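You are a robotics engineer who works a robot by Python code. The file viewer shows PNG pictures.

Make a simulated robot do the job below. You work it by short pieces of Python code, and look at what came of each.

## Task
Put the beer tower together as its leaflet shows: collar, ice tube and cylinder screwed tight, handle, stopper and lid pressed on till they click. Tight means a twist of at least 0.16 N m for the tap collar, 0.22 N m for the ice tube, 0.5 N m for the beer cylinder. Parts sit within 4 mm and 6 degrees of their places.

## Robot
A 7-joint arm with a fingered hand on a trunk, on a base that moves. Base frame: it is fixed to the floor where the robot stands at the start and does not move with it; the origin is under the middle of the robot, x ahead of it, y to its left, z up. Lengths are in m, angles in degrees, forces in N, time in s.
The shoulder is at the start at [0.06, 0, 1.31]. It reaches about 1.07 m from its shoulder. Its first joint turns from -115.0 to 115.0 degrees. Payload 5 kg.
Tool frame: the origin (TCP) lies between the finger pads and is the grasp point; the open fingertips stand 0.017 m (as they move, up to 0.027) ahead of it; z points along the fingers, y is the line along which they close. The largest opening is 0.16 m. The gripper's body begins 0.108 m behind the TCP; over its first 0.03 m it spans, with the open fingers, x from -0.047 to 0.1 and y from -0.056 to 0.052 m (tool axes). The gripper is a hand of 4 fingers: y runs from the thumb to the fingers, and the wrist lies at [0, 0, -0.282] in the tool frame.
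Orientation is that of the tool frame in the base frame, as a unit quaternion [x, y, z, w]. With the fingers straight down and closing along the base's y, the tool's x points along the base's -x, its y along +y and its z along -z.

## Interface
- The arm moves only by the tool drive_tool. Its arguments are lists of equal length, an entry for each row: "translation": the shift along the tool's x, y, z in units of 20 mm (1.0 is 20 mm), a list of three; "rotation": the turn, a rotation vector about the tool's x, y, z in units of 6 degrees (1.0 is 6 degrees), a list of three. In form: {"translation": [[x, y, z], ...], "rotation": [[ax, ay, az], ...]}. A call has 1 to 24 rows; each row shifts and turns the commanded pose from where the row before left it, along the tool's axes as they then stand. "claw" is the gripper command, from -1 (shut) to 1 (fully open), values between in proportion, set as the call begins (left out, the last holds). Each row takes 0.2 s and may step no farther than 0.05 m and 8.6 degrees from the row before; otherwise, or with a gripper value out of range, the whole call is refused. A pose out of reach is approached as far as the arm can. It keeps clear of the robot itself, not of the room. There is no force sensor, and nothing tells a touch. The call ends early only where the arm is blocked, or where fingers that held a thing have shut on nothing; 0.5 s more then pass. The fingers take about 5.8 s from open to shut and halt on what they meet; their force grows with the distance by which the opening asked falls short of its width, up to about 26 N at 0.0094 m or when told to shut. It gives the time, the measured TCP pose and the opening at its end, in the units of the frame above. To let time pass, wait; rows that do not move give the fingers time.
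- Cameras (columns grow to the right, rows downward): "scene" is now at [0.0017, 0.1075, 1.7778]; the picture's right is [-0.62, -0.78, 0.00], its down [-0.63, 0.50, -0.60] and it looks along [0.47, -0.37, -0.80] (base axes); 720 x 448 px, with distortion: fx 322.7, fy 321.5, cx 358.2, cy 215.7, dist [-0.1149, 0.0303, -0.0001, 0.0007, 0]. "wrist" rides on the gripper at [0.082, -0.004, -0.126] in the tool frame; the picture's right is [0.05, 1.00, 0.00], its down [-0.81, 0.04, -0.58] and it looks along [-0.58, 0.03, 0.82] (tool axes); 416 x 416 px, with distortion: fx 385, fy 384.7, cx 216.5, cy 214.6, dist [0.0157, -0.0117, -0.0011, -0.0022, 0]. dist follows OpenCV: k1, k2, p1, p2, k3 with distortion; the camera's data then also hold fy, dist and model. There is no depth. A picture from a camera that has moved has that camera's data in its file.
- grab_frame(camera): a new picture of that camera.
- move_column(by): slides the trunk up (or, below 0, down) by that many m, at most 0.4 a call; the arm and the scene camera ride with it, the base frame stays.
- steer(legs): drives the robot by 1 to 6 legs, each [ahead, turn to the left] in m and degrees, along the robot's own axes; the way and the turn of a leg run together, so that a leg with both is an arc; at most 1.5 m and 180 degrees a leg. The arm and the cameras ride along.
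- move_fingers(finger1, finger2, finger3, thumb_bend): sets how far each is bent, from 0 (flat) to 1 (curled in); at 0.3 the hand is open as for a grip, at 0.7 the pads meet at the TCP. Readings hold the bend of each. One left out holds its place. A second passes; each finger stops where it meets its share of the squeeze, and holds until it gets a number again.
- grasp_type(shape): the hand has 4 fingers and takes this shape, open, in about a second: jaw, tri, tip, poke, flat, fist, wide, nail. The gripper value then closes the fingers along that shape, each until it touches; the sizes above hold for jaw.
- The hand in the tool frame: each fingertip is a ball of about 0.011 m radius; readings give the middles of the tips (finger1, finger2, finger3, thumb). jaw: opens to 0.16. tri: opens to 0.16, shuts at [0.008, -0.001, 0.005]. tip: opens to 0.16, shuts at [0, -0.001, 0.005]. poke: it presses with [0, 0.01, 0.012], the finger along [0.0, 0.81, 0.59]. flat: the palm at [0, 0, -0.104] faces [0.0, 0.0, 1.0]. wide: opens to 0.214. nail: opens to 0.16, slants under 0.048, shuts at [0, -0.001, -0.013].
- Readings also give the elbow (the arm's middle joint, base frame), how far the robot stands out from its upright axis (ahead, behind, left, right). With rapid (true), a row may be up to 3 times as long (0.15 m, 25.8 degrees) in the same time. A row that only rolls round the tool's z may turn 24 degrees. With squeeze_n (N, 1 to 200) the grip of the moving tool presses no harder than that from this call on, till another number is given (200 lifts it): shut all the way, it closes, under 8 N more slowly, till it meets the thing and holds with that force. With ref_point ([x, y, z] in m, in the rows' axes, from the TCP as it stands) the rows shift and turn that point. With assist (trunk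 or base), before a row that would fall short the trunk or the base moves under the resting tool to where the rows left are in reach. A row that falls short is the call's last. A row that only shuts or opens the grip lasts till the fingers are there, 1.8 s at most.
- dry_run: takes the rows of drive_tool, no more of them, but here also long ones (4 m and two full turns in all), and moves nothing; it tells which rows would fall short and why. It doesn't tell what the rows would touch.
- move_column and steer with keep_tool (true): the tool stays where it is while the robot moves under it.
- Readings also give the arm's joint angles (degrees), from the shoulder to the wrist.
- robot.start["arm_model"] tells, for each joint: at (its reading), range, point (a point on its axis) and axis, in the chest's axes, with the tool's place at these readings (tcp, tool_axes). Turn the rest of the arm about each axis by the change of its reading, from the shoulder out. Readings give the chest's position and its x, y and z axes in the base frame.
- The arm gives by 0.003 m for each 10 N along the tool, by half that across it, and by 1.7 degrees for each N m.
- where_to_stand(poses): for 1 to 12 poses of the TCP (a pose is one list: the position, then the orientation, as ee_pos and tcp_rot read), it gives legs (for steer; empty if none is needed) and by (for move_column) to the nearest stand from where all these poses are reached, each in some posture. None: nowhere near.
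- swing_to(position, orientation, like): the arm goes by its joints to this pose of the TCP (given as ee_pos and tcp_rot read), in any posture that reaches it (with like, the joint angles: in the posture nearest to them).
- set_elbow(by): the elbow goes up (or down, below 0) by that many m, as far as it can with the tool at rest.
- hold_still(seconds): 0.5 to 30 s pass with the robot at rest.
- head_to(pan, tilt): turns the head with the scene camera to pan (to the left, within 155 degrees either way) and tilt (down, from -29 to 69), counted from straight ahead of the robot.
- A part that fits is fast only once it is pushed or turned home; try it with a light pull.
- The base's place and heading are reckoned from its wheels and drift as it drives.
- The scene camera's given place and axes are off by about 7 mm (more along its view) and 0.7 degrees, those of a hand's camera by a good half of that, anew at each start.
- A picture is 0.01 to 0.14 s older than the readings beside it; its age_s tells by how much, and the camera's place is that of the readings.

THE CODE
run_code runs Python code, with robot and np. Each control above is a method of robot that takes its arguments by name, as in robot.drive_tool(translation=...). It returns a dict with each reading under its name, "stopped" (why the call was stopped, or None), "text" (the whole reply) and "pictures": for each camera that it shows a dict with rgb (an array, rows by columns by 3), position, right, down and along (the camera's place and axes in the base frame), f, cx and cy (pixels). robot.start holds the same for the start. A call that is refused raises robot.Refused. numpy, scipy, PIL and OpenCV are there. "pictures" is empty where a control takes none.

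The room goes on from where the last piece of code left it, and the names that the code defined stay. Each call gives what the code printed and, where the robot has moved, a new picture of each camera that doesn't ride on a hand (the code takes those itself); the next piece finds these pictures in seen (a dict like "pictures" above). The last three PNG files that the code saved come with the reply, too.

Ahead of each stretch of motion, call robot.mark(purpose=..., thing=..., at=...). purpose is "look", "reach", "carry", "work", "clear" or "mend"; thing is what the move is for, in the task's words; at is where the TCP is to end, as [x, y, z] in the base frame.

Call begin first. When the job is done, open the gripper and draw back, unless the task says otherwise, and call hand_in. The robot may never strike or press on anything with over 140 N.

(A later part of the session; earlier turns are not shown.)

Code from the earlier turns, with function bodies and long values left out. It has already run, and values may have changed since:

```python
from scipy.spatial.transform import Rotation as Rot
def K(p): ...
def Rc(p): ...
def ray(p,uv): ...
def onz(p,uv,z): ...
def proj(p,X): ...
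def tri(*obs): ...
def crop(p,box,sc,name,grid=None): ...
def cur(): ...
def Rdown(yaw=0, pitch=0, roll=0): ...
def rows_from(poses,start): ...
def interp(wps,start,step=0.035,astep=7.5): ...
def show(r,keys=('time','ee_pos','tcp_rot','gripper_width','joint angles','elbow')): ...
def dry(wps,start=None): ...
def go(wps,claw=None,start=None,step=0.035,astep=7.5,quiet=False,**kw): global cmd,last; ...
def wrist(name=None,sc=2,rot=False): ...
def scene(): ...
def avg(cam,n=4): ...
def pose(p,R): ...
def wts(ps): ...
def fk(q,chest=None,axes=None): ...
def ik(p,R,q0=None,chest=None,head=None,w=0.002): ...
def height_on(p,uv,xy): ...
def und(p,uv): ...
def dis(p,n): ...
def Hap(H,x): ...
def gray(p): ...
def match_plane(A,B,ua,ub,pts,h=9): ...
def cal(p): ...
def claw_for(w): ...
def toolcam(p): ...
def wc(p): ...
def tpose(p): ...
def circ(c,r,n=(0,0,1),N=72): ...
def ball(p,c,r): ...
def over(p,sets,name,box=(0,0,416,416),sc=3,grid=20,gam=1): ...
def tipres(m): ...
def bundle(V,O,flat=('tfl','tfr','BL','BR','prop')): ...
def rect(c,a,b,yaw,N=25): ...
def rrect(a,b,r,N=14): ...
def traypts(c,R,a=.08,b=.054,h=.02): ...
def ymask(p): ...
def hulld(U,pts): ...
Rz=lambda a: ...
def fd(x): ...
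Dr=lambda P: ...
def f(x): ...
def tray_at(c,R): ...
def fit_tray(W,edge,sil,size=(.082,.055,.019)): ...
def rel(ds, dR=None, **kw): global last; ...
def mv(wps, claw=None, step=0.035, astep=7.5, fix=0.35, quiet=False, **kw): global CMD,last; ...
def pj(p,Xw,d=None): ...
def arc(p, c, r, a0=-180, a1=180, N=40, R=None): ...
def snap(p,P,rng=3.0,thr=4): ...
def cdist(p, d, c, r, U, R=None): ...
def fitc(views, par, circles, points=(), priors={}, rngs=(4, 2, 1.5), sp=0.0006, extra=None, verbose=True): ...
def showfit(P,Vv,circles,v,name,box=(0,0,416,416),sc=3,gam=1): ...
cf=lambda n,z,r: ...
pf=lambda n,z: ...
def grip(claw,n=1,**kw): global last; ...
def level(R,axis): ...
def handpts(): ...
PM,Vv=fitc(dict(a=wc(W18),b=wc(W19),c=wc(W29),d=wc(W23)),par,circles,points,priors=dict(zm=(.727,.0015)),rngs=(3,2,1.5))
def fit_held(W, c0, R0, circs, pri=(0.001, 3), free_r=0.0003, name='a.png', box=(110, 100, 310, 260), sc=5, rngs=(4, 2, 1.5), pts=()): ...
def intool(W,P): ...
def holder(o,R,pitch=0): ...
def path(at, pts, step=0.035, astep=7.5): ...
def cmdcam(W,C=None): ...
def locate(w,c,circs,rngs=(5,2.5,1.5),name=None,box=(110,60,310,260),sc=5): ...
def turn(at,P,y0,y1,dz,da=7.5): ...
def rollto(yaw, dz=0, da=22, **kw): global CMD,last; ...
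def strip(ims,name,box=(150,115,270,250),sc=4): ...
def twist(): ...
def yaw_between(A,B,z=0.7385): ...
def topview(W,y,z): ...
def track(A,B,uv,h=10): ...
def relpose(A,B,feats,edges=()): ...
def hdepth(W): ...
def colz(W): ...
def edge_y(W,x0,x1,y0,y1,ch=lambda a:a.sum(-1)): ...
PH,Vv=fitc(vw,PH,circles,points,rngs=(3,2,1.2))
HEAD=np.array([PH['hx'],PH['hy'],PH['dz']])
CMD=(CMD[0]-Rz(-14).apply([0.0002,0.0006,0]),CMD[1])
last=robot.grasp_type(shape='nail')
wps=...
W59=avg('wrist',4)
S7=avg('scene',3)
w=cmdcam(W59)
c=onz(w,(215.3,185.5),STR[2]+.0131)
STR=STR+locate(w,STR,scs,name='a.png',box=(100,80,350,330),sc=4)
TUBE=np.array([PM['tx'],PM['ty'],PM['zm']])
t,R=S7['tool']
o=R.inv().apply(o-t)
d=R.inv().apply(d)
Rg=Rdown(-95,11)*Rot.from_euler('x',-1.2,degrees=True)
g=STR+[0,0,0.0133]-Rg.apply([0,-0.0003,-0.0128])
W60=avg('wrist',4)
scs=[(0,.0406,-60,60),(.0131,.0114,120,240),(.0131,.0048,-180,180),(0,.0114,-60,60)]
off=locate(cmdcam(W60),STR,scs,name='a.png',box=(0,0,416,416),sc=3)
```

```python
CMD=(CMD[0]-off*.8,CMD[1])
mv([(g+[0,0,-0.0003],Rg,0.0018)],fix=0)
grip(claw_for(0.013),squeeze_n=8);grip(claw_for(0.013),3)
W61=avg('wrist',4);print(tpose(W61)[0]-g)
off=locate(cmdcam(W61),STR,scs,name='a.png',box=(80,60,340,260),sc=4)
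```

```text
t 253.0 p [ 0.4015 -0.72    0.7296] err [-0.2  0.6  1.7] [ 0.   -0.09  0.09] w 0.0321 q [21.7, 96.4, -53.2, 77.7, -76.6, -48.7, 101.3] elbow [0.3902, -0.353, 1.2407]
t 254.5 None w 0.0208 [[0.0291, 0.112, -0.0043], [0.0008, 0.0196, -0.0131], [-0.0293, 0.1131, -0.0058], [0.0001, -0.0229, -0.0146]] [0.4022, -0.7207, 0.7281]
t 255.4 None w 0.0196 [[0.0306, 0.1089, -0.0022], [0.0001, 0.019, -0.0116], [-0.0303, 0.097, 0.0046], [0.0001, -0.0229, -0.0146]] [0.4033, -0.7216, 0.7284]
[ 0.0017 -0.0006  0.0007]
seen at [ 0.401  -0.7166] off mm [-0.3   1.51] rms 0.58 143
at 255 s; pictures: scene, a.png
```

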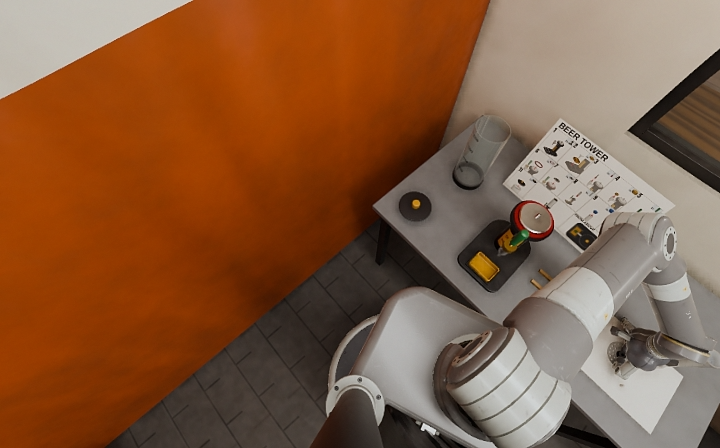

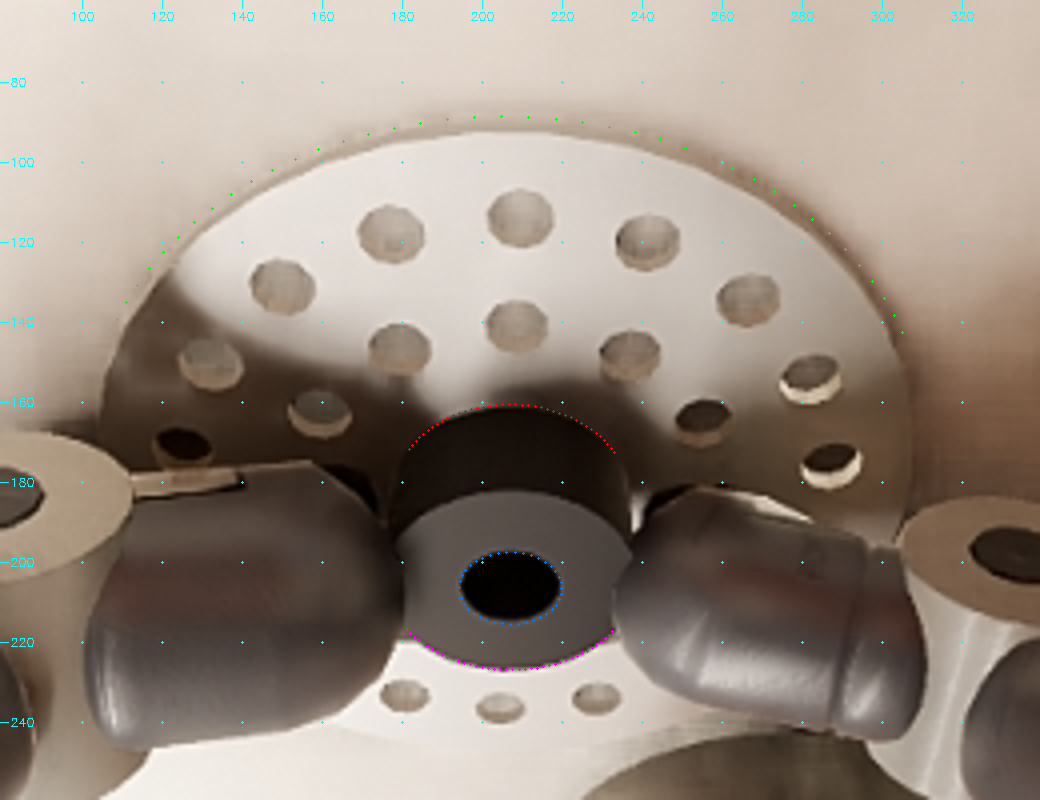

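```python
robot.mark(purpose='carry',thing='strainer',at=[0.528,-0.248,0.965])
mv([(g+[0,0,0.006],Rg,0.002),(g+[0,0.006,0.035],Rg,0.008)])
W62=avg('wrist',4);print(last['fingertips'])
c0,R0=intool(W61,STR+[0,0,.0131]);print(c0)
scs2=[(-.0131,.040,-70,70),(0,.0114,120,240),(0,.0114,-60,60),(0,.0047,-180,180),(-.0131,.0114,-60,60)]
sT,sR=fit_held(W62,np.array([0.001,-0.0005,-0.0122]),R0,scs2,box=(80,60,340,260),sc=4)
```

```text
t 257.4 p [ 0.4021 -0.7151  0.7622] err [ 0.4 -0.5 -1. ] [-0.   -0.08  0.17] w 0.019 q [19.7, 92.3, -53.7, 82.8, -77.0, -49.9, 99.9] elbow [0.3969, -0.3405, 1.2729]
[[0.0301, 0.1051, -0.0003], [0.0001, 0.019, -0.0116], [-0.031, 0.0964, 0.0044], [0.0001, -0.0229, -0.0146]]
[ 0.0007 -0.002  -0.0121]
origin [ 0.0011 -0.0009 -0.0119] shift mm [ 0.1 -0.4  0.3] tilt [-1.6 -0.4] axis [ 0.1588 -0.024   0.987 ] r [np.float64(0.0399), np.float64(0.0116), np.float64(0.0118), np.float64(0.0045), np.float64(0.0114)] rms 0.52
at 257 s; pictures: scene, a.png
```

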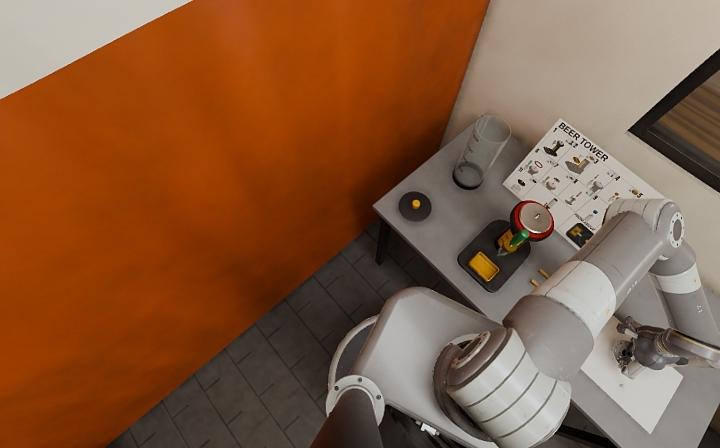

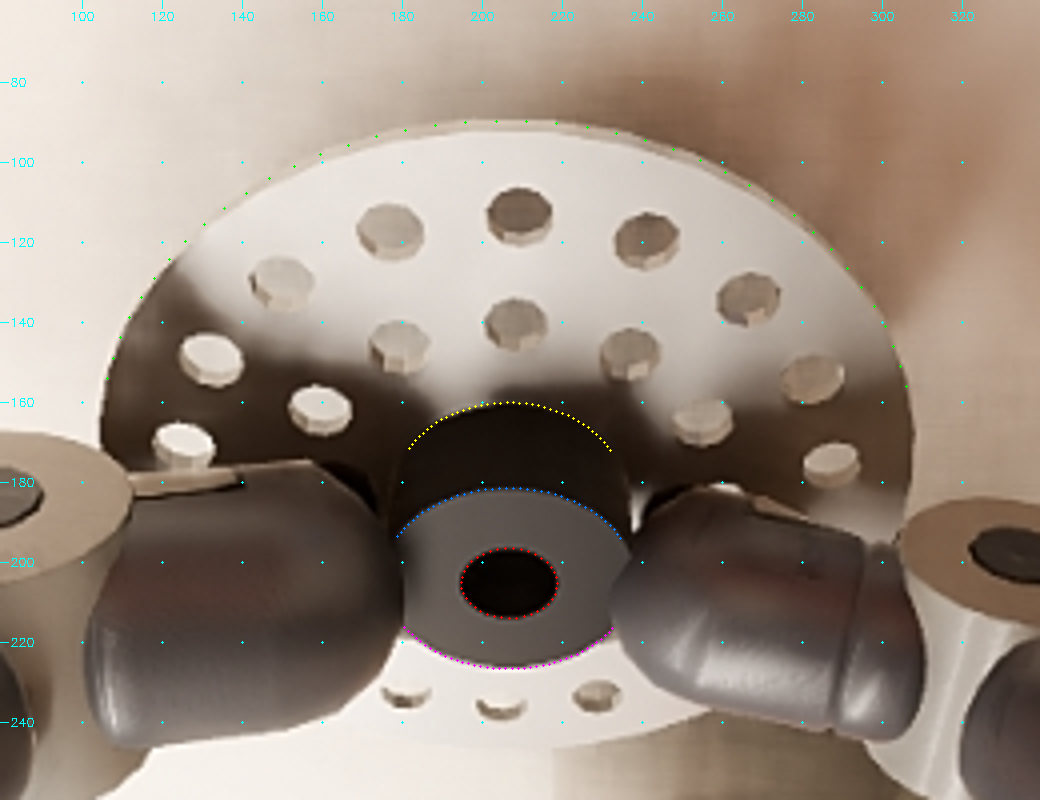

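```python
sR=R0;sB=sT+sR.apply([0,0,-0.0146]);at=holder(sB,sR,11)
STUD=np.r_[HEAD[:2],PH['sz']]
mv(path(at,[(CMD[0]+CMD[1].apply(sB),-95),((0.405,-0.66,0.81),-93),((0.45,-0.52,0.95),-78),((0.50,-0.36,1.03),-60),(STUD+[0,-0.005,0.04],-50),(STUD+[0,0,0.02],-50)],step=0.028)+[at(STUD+[0,0,0.012],-50,0.004)])
W63=avg('wrist',4)
off=locate(cmdcam(W63),HEAD,[(-.0123,.0563,-70,70),(-.0035,.0467,-50,50),(0,.0439,-40,40)],name='a.png',box=(0,0,416,330),sc=3,rngs=(3,2,1.5))
_=fit_held(W63,sT,R0,scs2,box=(80,60,340,260),sc=4,name='b.png')
```

```text
t 262.5 p [ 0.5317 -0.2475  0.9996] err [ 0.5 -0.  -1.3] [ 0.01  0.04 -0.22] w 0.019 q [-46.8, 60.1, -65.2, 119.2, -90.5, -52.9, 98.1] elbow [0.2668, 0.0349, 1.487]
seen at [ 0.5285 -0.2467] off mm [ 0.37 -0.96] rms 0.31 54
origin [ 0.0006 -0.0009 -0.0111] shift mm [-0.6 -0.   0.8] tilt [ 1.5 -0.7] axis [ 0.213  -0.022   0.9768] r [np.float64(0.0399), np.float64(0.0121), np.float64(0.0123), np.float64(0.0047), np.float64(0.0113)] rms 0.59
at 262 s; pictures: scene, a.png, b.png
```

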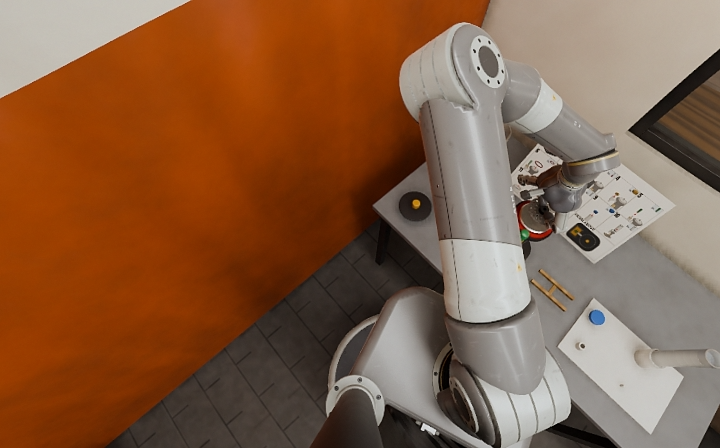

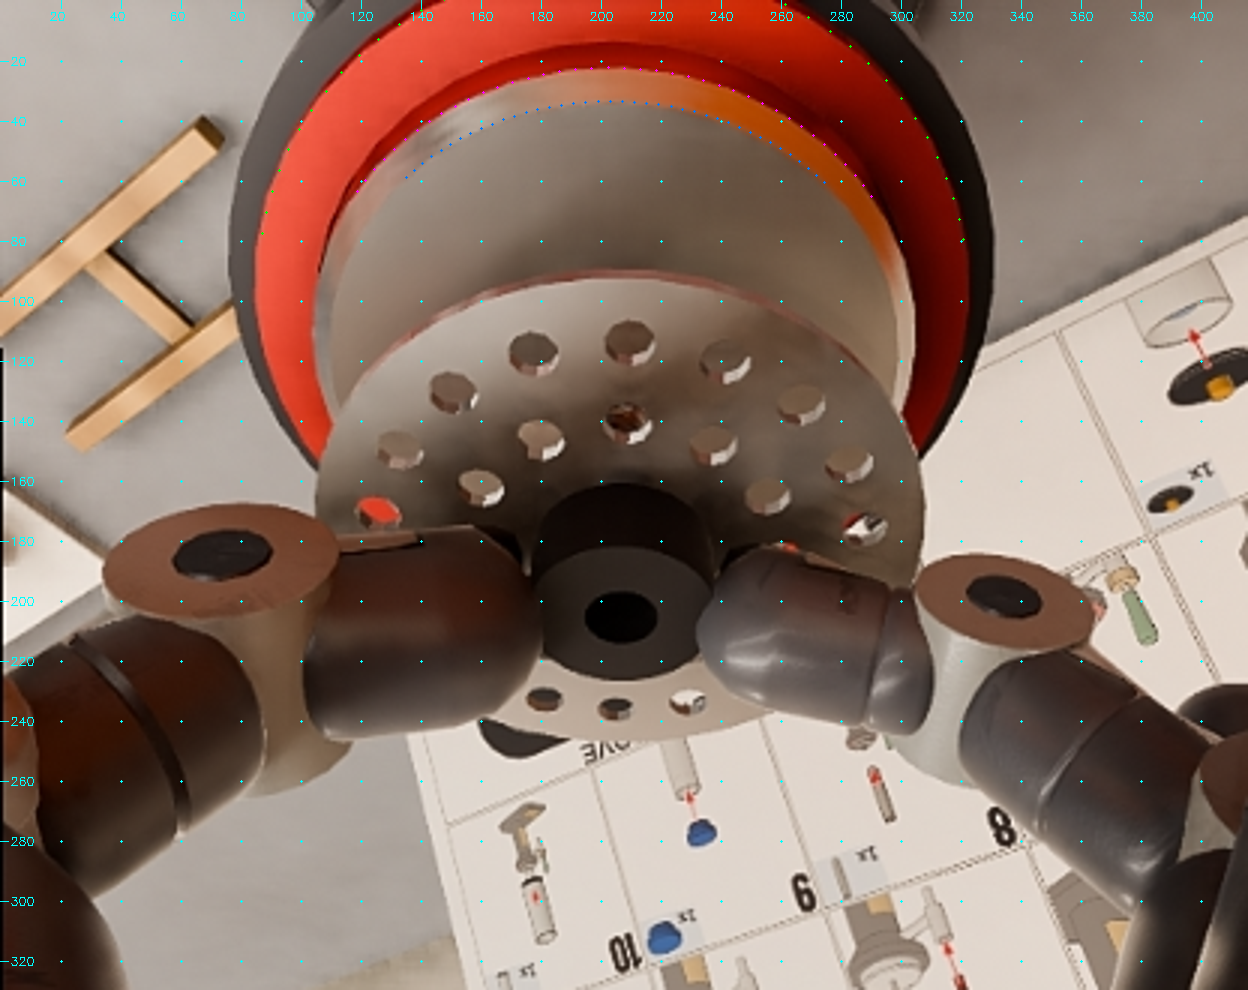

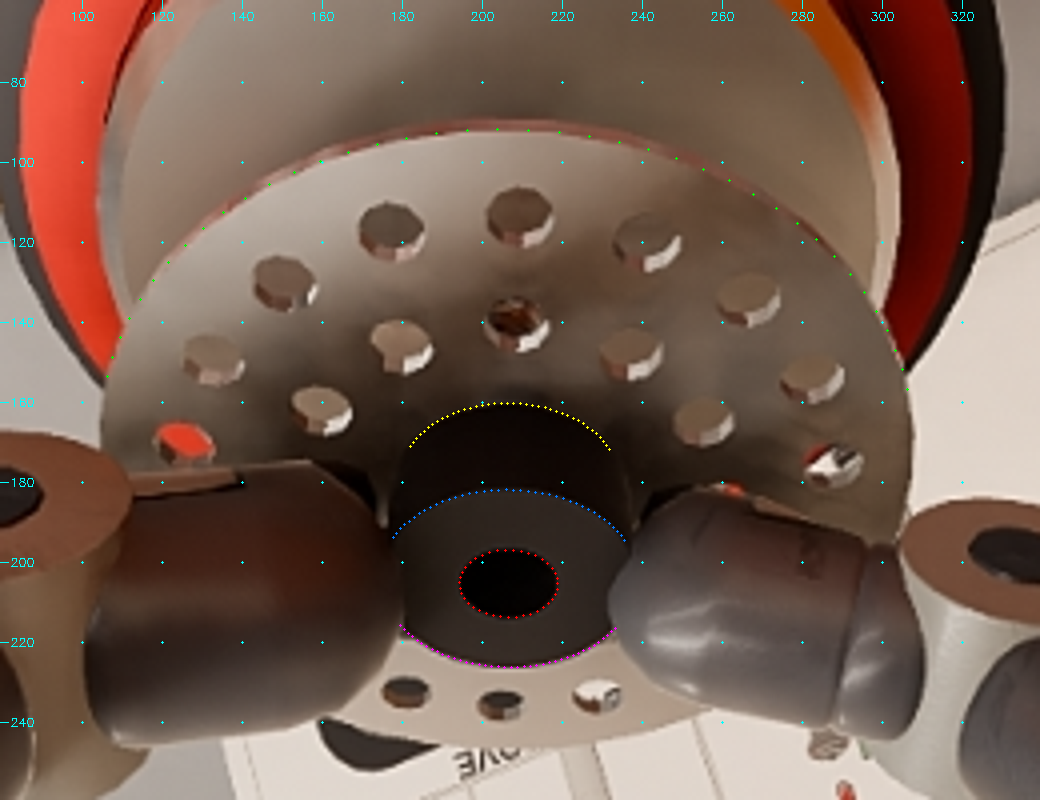

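```python
print(off, CMD[0], cur()[0])
CMD=(CMD[0]-off,CMD[1])
robot.mark(purpose="carry",thing="strainer",at=list(map(float,at(HEAD,-50)[0])))
mv([at(STUD+[0,0,0.003],-50)],step=0.005,fix=0)
W=avg('wrist',4)
off=locate(cmdcam(W),HEAD,[(-.0123,.0563,-70,70),(-.0035,.0467,-50,50),(0,.0439,-40,40)],rngs=(3,2,1.5),name='a.png',box=(0,0,416,416),sc=2.5)
print(off, last.keys())
print(last['text'])
```

```text
[ 0.0004 -0.001   0.    ] [ 0.5314 -0.2475  1.0004] [ 0.5317 -0.2475  0.9996]
t 263.1 p [ 0.5312 -0.2476  0.9917] err [-0.  -0.1 -0.2] [ 0.07 -0.12 -0.21] w 0.019 q [-46.1, 60.7, -64.3, 119.1, -89.6, -52.3, 97.1] elbow [0.2703, 0.0324, 1.4852]
seen at [ 0.5281 -0.2443] off mm [-0.03  1.46] rms 0.27 54
[-0.      0.0015  0.    ] dict_keys(['stopped', 'text', 'time', 'ee_pos', 'tcp_rot', 'gripper_width', 'shape', 'bend', 'fingertips', 'joint angles', 'elbow', "joints allow a turn about the tool's z of", 'trunk travel left (down, up)', 'robot x, y, heading', 'stands out', 'chest position', 'chest axes', 'head pan, tilt', 'pictures'])
time: 263.1
ee_pos: [0.5312, -0.2476, 0.9917]
tcp_rot: [0.424, 0.901, -0.024, 0.092]
gripper_width: 0.019
shape: nail
bend: [0.16, 0.71, 0.26, 0.55]
fingertips: [[0.0301, 0.1051, -0.0003], [-0.0003, 0.0184, -0.0122], [-0.0301, 0.0941, 0.0044], [0.0, -0.0238, -0.0142]]
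joint angles: [-46.1, 60.7, -64.3, 119.1, -89.6, -52.3, 97.1]
elbow: [0.2703, 0.0324, 1.4852]
joints allow a turn about the tool's z of: [70.0, -270.0]
trunk travel left (down, up): [-0.919, 0.071]
robot x, y, heading: [-0.0275, -0.2272, 5.9]
stands out: [0.67, 0.302, 0.345, 0.345]
chest position: [-0.0301, -0.2251, 1.3093]
chest axes: [[0.9945, 0.1051, -0.0001], [-0.1051, 0.9945, -0.0001], [0.0001, 0.0001, 1.0]]
head pan, tilt: [28.0, 65.9]
at 263 s; pictures: scene, a.png
```

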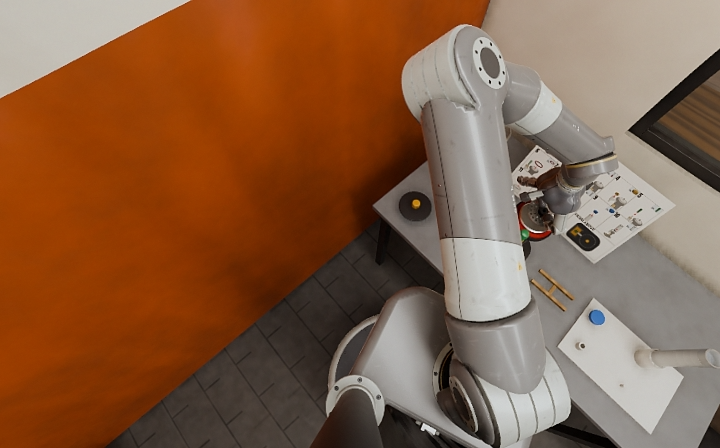

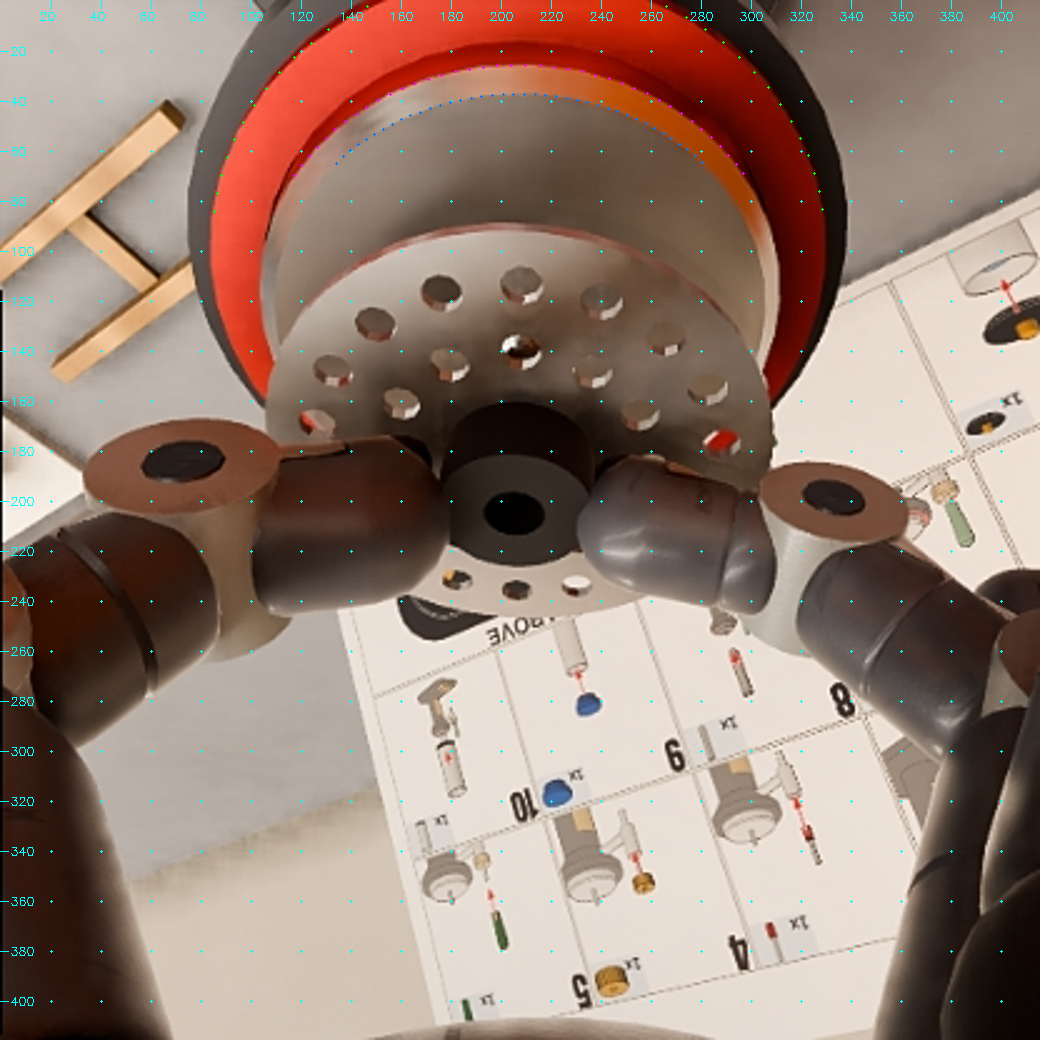

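```python
import inspect
print(sB, sR.as_rotvec(degrees=True) if hasattr(sR,'as_rotvec') else sR)
for i in range(3):
    W=avg('wrist',4)
    off=locate(cmdcam(W),HEAD,[(-.0123,.0563,-70,70),(-.0035,.0467,-50,50),(0,.0439,-40,40)],rngs=(3,2,1.5),name='a.png',box=(0,0,416,416),sc=2.5)
c=cmdcam(W)
P=CMD[0]+CMD[1].apply(sB)
print('strainer bottom',P, 'head',HEAD+off)
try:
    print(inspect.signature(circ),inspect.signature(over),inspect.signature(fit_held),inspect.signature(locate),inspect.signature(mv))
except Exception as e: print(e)
```

```text
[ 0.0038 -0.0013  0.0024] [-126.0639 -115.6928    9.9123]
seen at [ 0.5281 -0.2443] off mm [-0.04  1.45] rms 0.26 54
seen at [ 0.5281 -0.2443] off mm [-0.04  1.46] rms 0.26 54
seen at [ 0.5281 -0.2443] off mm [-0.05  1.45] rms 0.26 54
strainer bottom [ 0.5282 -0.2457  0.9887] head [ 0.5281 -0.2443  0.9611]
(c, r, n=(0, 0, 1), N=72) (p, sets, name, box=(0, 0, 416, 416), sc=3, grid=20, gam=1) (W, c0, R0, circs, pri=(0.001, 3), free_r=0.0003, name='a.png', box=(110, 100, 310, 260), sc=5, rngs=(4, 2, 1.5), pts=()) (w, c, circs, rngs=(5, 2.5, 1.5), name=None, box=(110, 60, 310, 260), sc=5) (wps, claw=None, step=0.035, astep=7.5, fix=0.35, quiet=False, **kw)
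at 263 s; pictures: a.png
```

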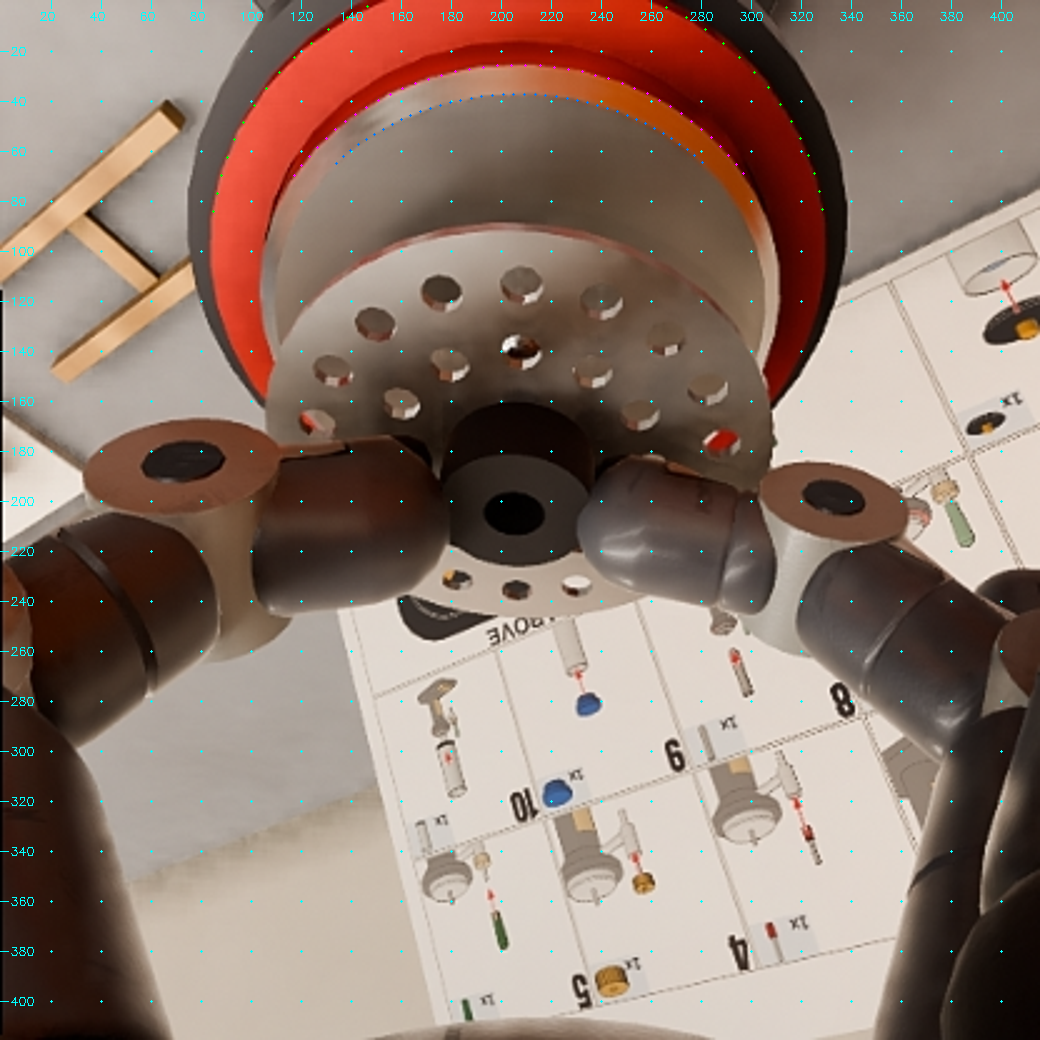

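```python
CMD=(CMD[0]-0.8*off,CMD[1])
mv([at(STUD+[0,0,0.001],-50),at(STUD+[0,0,-0.004],-50)],step=0.002,fix=0)
W2=avg('wrist',4)
off=locate(cmdcam(W2),HEAD,[(-.0123,.0563,-70,70),(-.0035,.0467,-50,50),(0,.0439,-40,40)],rngs=(3,2,1.5))
strip([W,W2],'a.png',(90,20,330,270),3)
```

```text
t 264.5 p [ 0.5317 -0.248   0.9844] err [ 0.5 -0.5 -0.5] [ 0.07 -0.12 -0.21] w 0.019 q [-45.7, 61.3, -63.3, 118.9, -88.8, -51.6, 96.4] elbow [0.2717, 0.0337, 1.4785]
seen at [ 0.5281 -0.2453] off mm [-0.08  0.39] rms 0.26 57
at 264 s; pictures: scene, a.png
```

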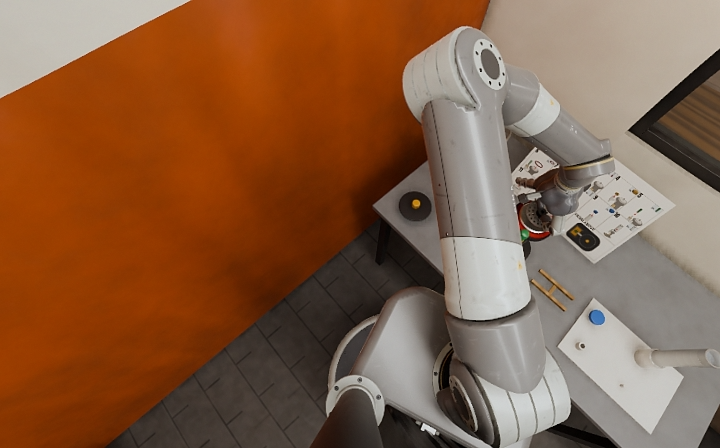

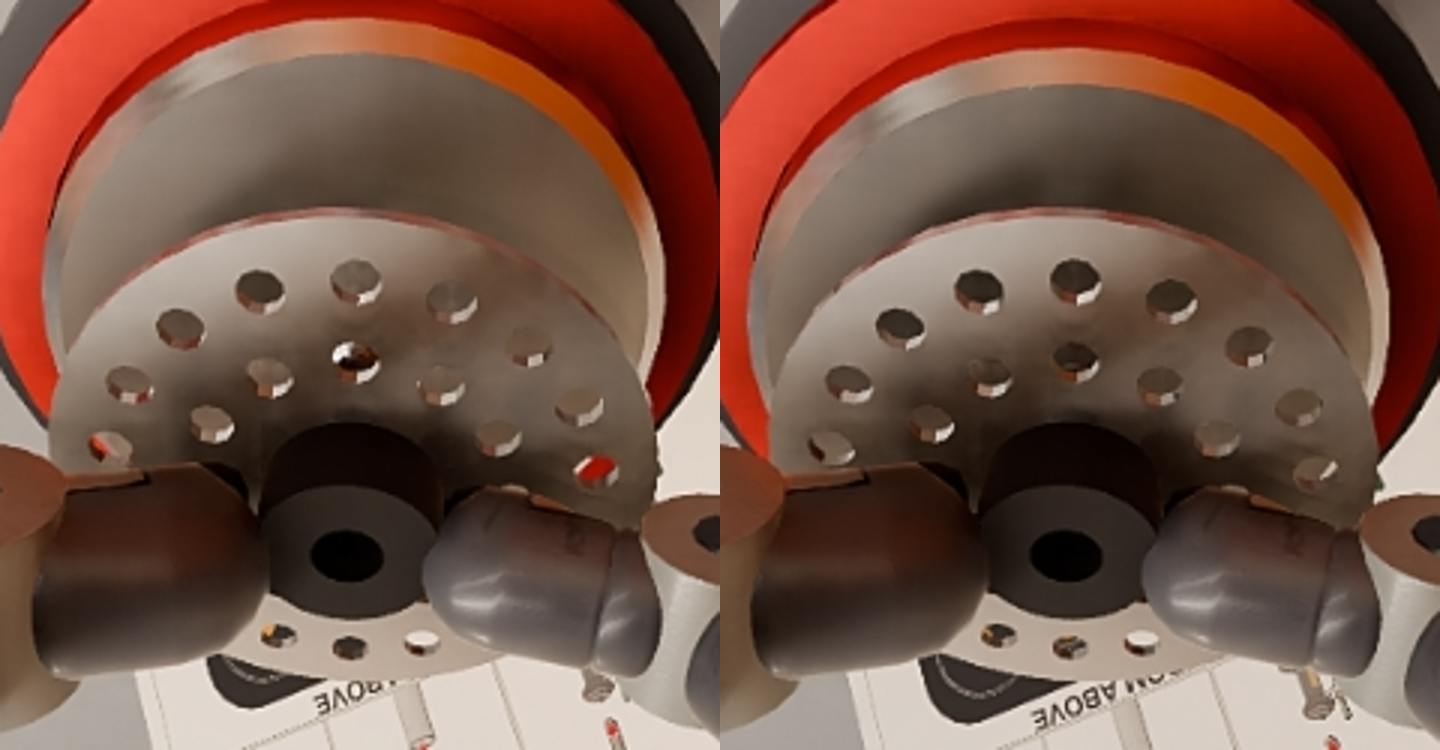

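```python
CMD=(CMD[0]-0.6*off,CMD[1])
mv([at(HEAD+[0,0,0.004],-50,0.004),at(HEAD+[0,0,0.0003],-50,0.002)],fix=0)
W3=avg('wrist',4)
off=locate(cmdcam(W3),HEAD,[(-.0123,.0563,-70,70),(-.0035,.0467,-50,50),(0,.0439,-40,40)],rngs=(3,2,1.5))
strip([W2,W3],'a.png',(90,20,330,270),3)
```

```text
t 266.3 p [ 0.5319 -0.2461  0.9655] err [0.7 1.4 1. ] [ 0.07 -0.12 -0.21] w 0.0194 q [-44.5, 62.8, -61.0, 118.5, -86.6, -50.0, 94.5] elbow [0.2773, 0.0335, 1.4696]
seen at [ 0.5282 -0.2456] off mm [0.02 0.06] rms 0.44 64
at 266 s; pictures: scene, a.png
```

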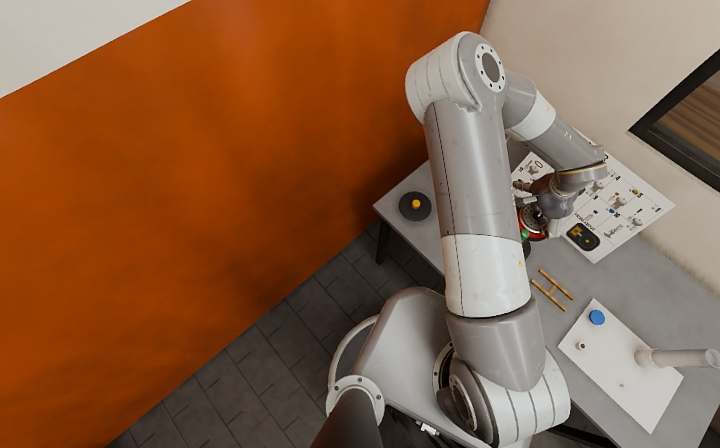

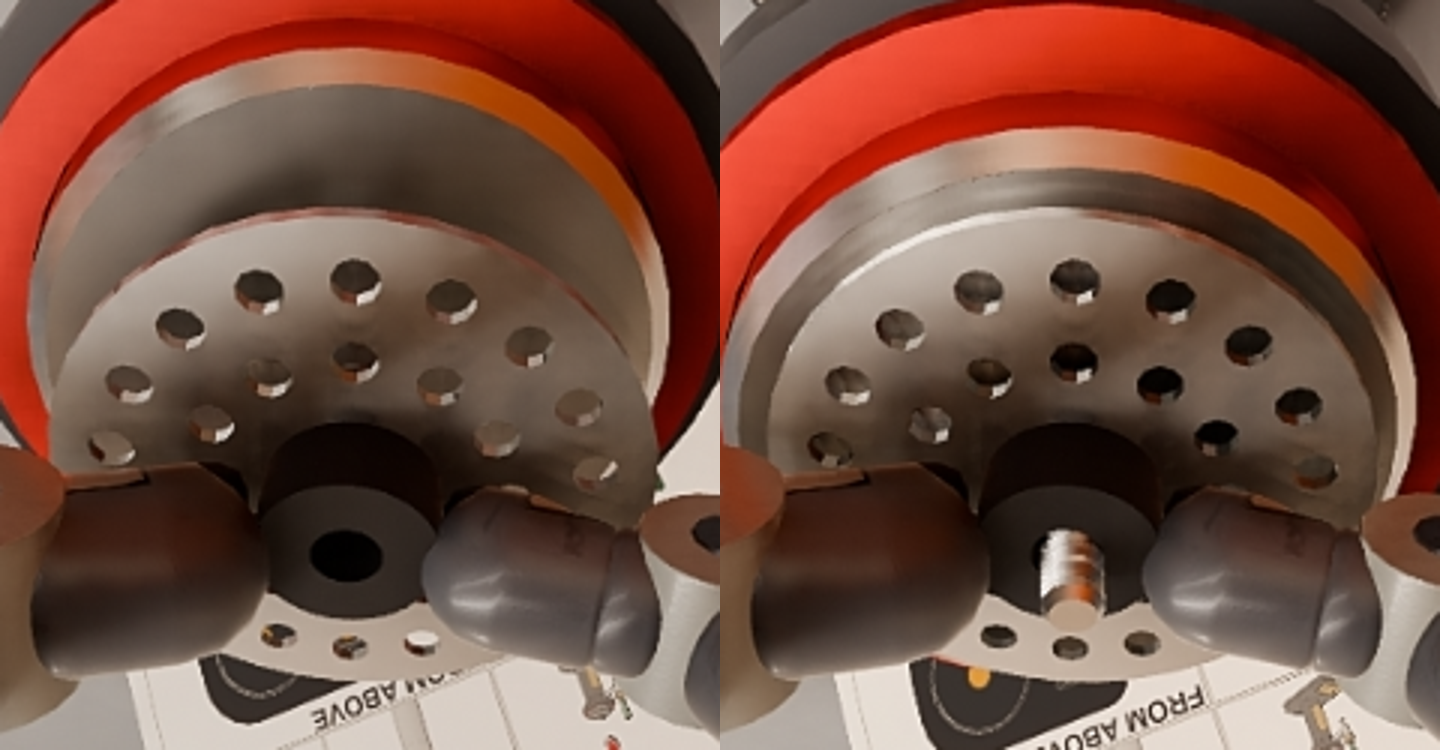

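```python
am=robot.start['arm_model']
print(am)
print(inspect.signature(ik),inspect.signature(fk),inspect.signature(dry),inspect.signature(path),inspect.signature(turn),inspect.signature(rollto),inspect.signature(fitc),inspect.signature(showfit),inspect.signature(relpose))
for z in (1.2,1.3,1.4,1.5,1.55):
    poses=[[0.5282,-0.2457,z]+list(map(float,Rdown(y,0).as_quat())) for y in (0,)]
    print(z,robot.where_to_stand(poses=poses)['text'])
```

```text
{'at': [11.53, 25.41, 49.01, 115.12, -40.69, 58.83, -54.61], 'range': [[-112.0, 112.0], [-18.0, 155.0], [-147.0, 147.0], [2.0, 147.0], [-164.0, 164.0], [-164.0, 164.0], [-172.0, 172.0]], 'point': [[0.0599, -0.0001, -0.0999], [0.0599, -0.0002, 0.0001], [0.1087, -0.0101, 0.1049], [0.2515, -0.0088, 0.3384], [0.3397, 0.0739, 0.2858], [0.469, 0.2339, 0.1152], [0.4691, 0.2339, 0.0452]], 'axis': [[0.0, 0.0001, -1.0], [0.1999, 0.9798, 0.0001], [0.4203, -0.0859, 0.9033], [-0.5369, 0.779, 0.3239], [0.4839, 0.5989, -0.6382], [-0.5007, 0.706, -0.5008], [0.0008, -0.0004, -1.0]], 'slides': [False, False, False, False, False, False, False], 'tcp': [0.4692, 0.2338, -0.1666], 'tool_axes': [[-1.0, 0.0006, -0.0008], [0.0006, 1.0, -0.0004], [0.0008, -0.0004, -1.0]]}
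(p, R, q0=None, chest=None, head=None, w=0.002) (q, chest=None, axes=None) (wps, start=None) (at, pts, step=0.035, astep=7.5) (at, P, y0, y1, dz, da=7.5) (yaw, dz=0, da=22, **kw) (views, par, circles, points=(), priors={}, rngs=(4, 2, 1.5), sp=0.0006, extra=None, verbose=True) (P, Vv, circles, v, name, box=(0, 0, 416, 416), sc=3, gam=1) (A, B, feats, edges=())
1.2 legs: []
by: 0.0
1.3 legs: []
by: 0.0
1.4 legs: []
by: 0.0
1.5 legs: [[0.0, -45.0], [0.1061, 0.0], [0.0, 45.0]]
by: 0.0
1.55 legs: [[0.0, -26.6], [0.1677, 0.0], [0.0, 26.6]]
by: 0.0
at 266 s; pictures: scene
```

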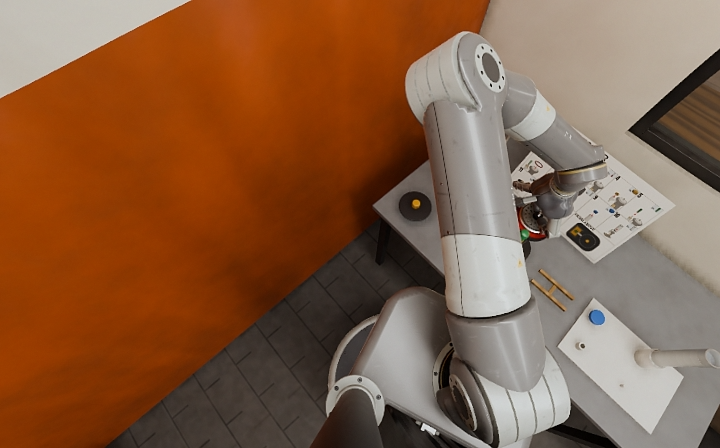

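```python
robot.mark(purpose="clear",thing="strainer",at=list(map(float,at(HEAD+[0,0,0.07],-50)[0])))
grip(claw_for(0.042),1)
mv([at(HEAD+[0,0,0.02],-50,0.012),at(HEAD+[0,0,0.075],-50,0.03)],fix=0)
W=avg('wrist',4)
off=locate(cmdcam(W),HEAD,[(-.0123,.0563,-100,100),(-.0035,.0467,-70,70),(0,.0439,-50,50)],rngs=(3,2,1.5),name='a.png',box=(80,0,340,200),sc=4)
print(last['fingertips'])
for y in (-50,0,60,100):
    print(y); dry([(np.r_[TUBE[:2],1.03],Rdown(y,0))])
```

```text
t 267.8 None w 0.0413 [[0.0302, 0.1196, -0.0115], [-0.0001, 0.0315, -0.0114], [-0.0301, 0.1242, -0.0137], [-0.0002, -0.0336, -0.0143]] [0.5321, -0.246, 0.9653]
t 269.1 p [ 0.5326 -0.2457  1.0402] err [1.4 1.8 1. ] [ 0.17 -0.16 -0.2 ] w 0.0415 q [-49.2, 57.0, -69.7, 119.3, -95.0, -56.0, 102.0] elbow [0.2493, 0.0313, 1.5097]
seen at [ 0.5271 -0.247 ] off mm [-1.07 -1.27] rms 0.31 50
[[0.03, 0.1248, -0.0147], [-0.0001, 0.0315, -0.0114], [-0.0297, 0.1238, -0.0156], [-0.0002, -0.0336, -0.0143]]
-50
every row is in reach
fingertips at the last pose, as now bent (base frame): [[0.507, -0.684, 1.045], [0.456, -0.766, 1.043], [0.546, -0.73, 1.046], [0.406, -0.809, 1.045]]
0
every row is in reach
fingertips at the last pose, as now bent (base frame): [[0.401, -0.663, 1.045], [0.432, -0.755, 1.043], [0.461, -0.663, 1.046], [0.432, -0.821, 1.045]]
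60
every row is in reach
fingertips at the last pose, as now bent (base frame): [[0.309, -0.751, 1.045], [0.404, -0.771, 1.043], [0.339, -0.699, 1.046], [0.461, -0.804, 1.045]]
100
every row is in reach
fingertips at the last pose, as now bent (base frame): [[0.315, -0.838, 1.046], [0.4, -0.792, 1.043], [0.304, -0.779, 1.046], [0.465, -0.781, 1.045]]
at 269 s; pictures: scene, a.png
```

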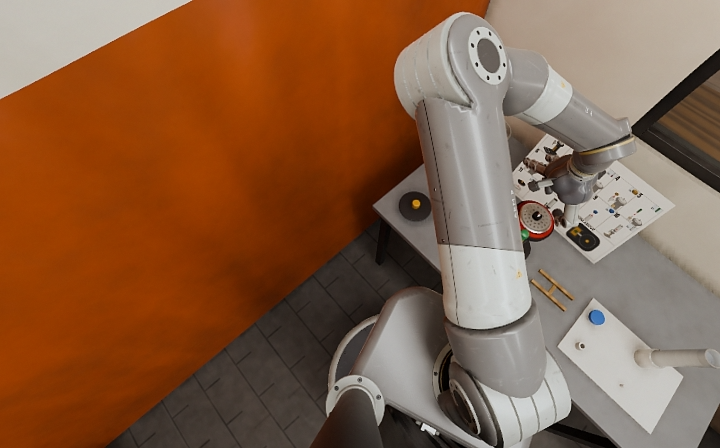

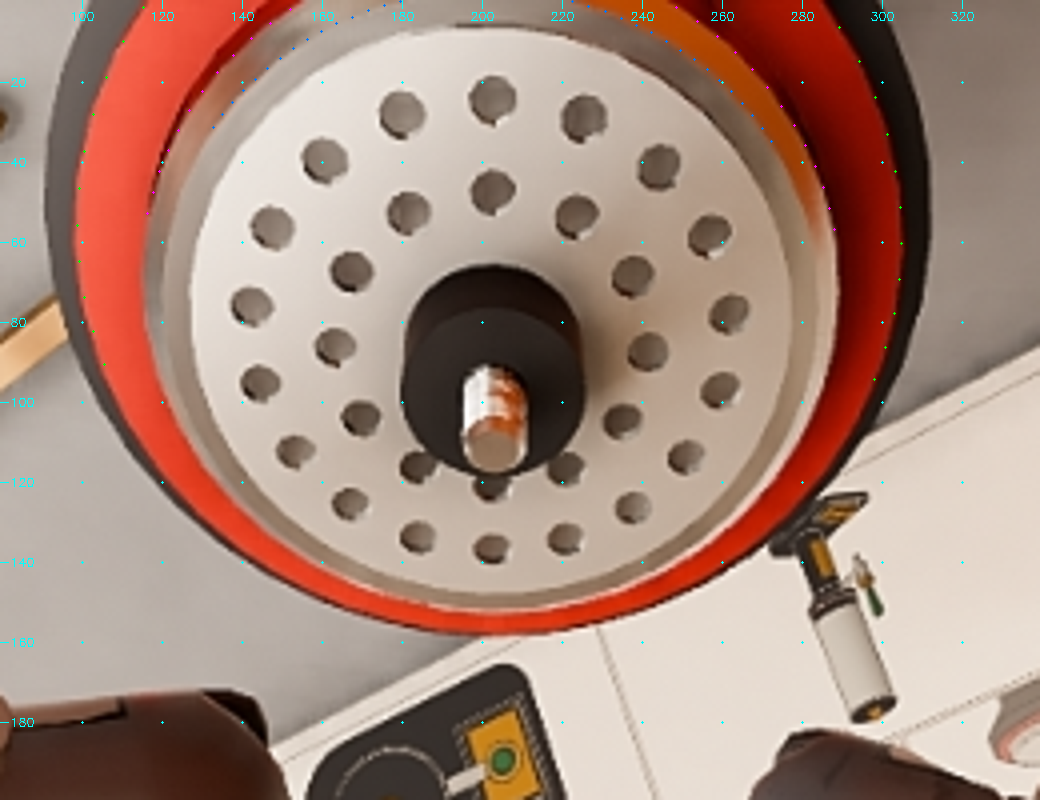

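```python
CMD=(CMD[0]-off,CMD[1])
WH_s=W
robot.mark(purpose="reach",thing="ice tube",at=[float(TUBE[0]),float(TUBE[1]),0.925])
last=robot.grasp_type(shape='jaw')
mv([(np.array([0.455,-0.70,1.04]),Rdown(-50,0))],claw=claw_for(0.09),step=0.045)
WT0=avg('wrist',4)
crop(WT0,(0,0,416,416),2.5,'a.png',20)
```

```text
t 272.8 p [ 0.4535 -0.7009  1.0406] err [-1.5 -0.9  0.6] [-0.11  0.3   0.31] w 0.0902 q [19.2, 66.5, -62.2, 81.3, -96.5, -81.4, 80.2] elbow [0.3719, -0.3348, 1.4447]
at 273 s; pictures: scene, a.png
```

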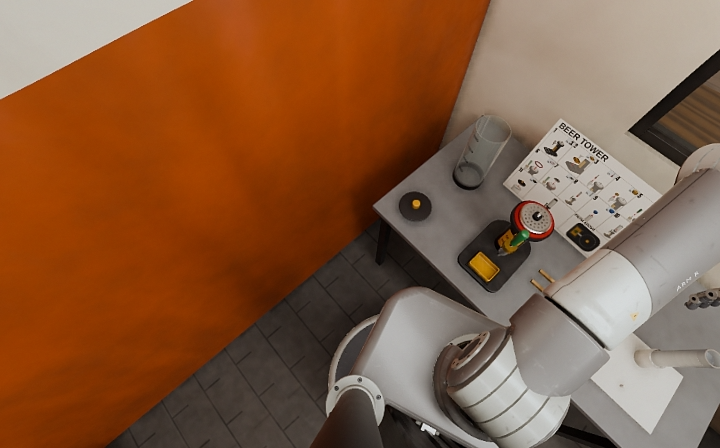

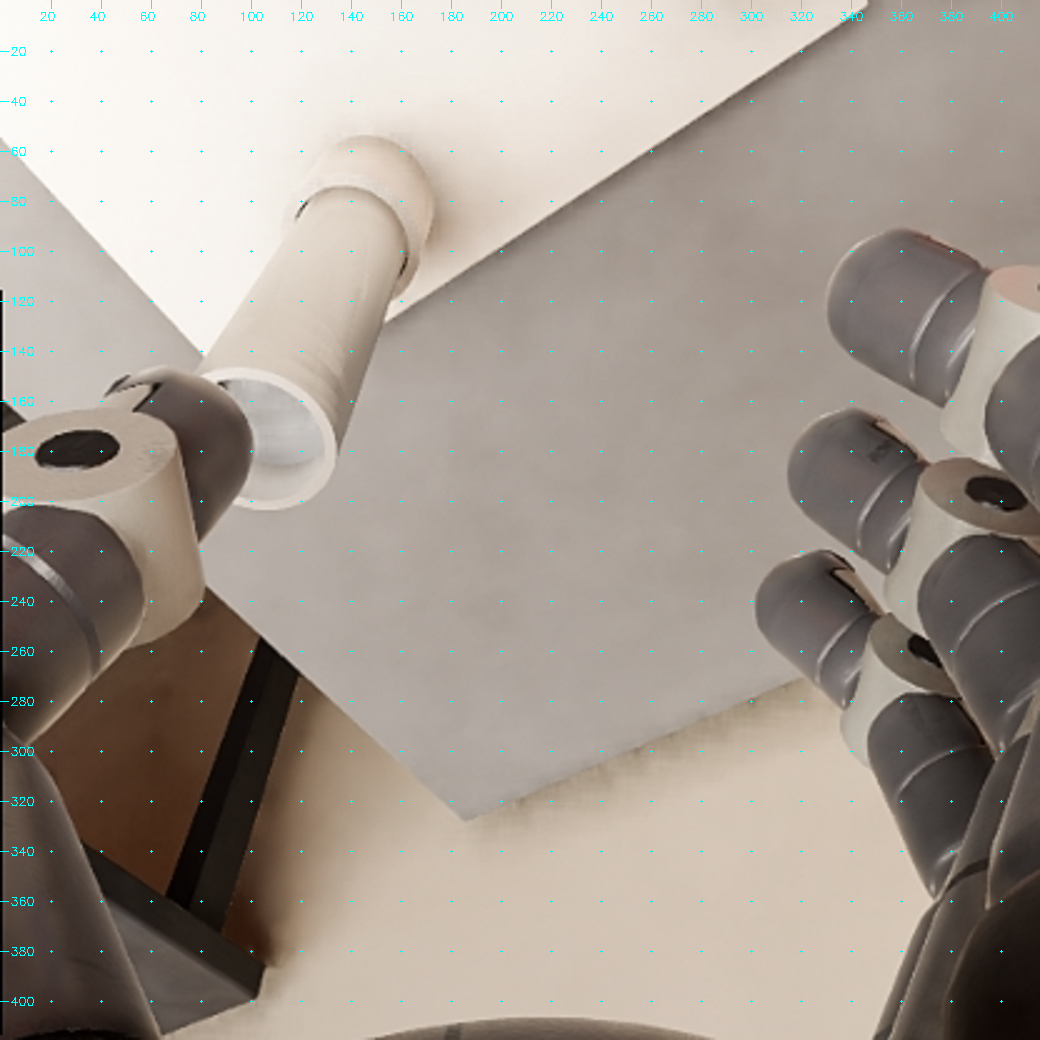

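```python
SC0=avg('scene',6)
c=cmdcam(WT0)
T=np.array(TUBE[:2])
over(c,[circ(np.r_[T,0.947],0.0225),circ(np.r_[T,0.787],0.028),circ(np.r_[T,0.7262],0.028)],'a.png',(40,30,220,220),5)
crop(SC0,(380,95,620,305),5,'b.png',10)
print(PM)
```

```text
{'zm': np.float64(0.7261368785292136), 'mx': np.float64(0.31780124409924426), 'my': np.float64(-0.5321069904768058), 'vx': np.float64(0.3544733249408718), 'vy': np.float64(-0.5918167173486207), 'vt': np.float64(0.7923449779639328), 'hz': np.float64(0.7461002575955109), 'hr': np.float64(0.0120310251883309), 'sx': np.float64(0.4069803544901623), 'sy': np.float64(-0.6901500561617302), 'st': np.float64(0.7406074832540871), 'sd': np.float64(0.7274790423124211), 'sR': np.float64(0.040558753886442714), 'sr': np.float64(0.011381638088707902), 'cx': np.float64(0.35760556824187), 'cy': np.float64(-0.7911601483028715), 'ct': np.float64(0.7430285861439276), 'cr': np.float64(0.017888835073863043), 'gx': np.float64(0.3168312252522831), 'gy': np.float64(-0.7474120030007825), 'gt': np.float64(0.7946234368703652), 'gr': np.float64(0.008679380105505344), 'bx': np.float64(0.46449308708964576), 'by': np.float64(-0.6040451416051438), 'bt': np.float64(0.7490932528313085), 'br': np.float64(0.023480494497673598), 'tx': np.float64(0.4312823171590062), 'ty': np.float64(-0.7854826282398024), 'tR': np.float64(0.027918765735902438)}
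at 273 s; pictures: a.png, b.png
```

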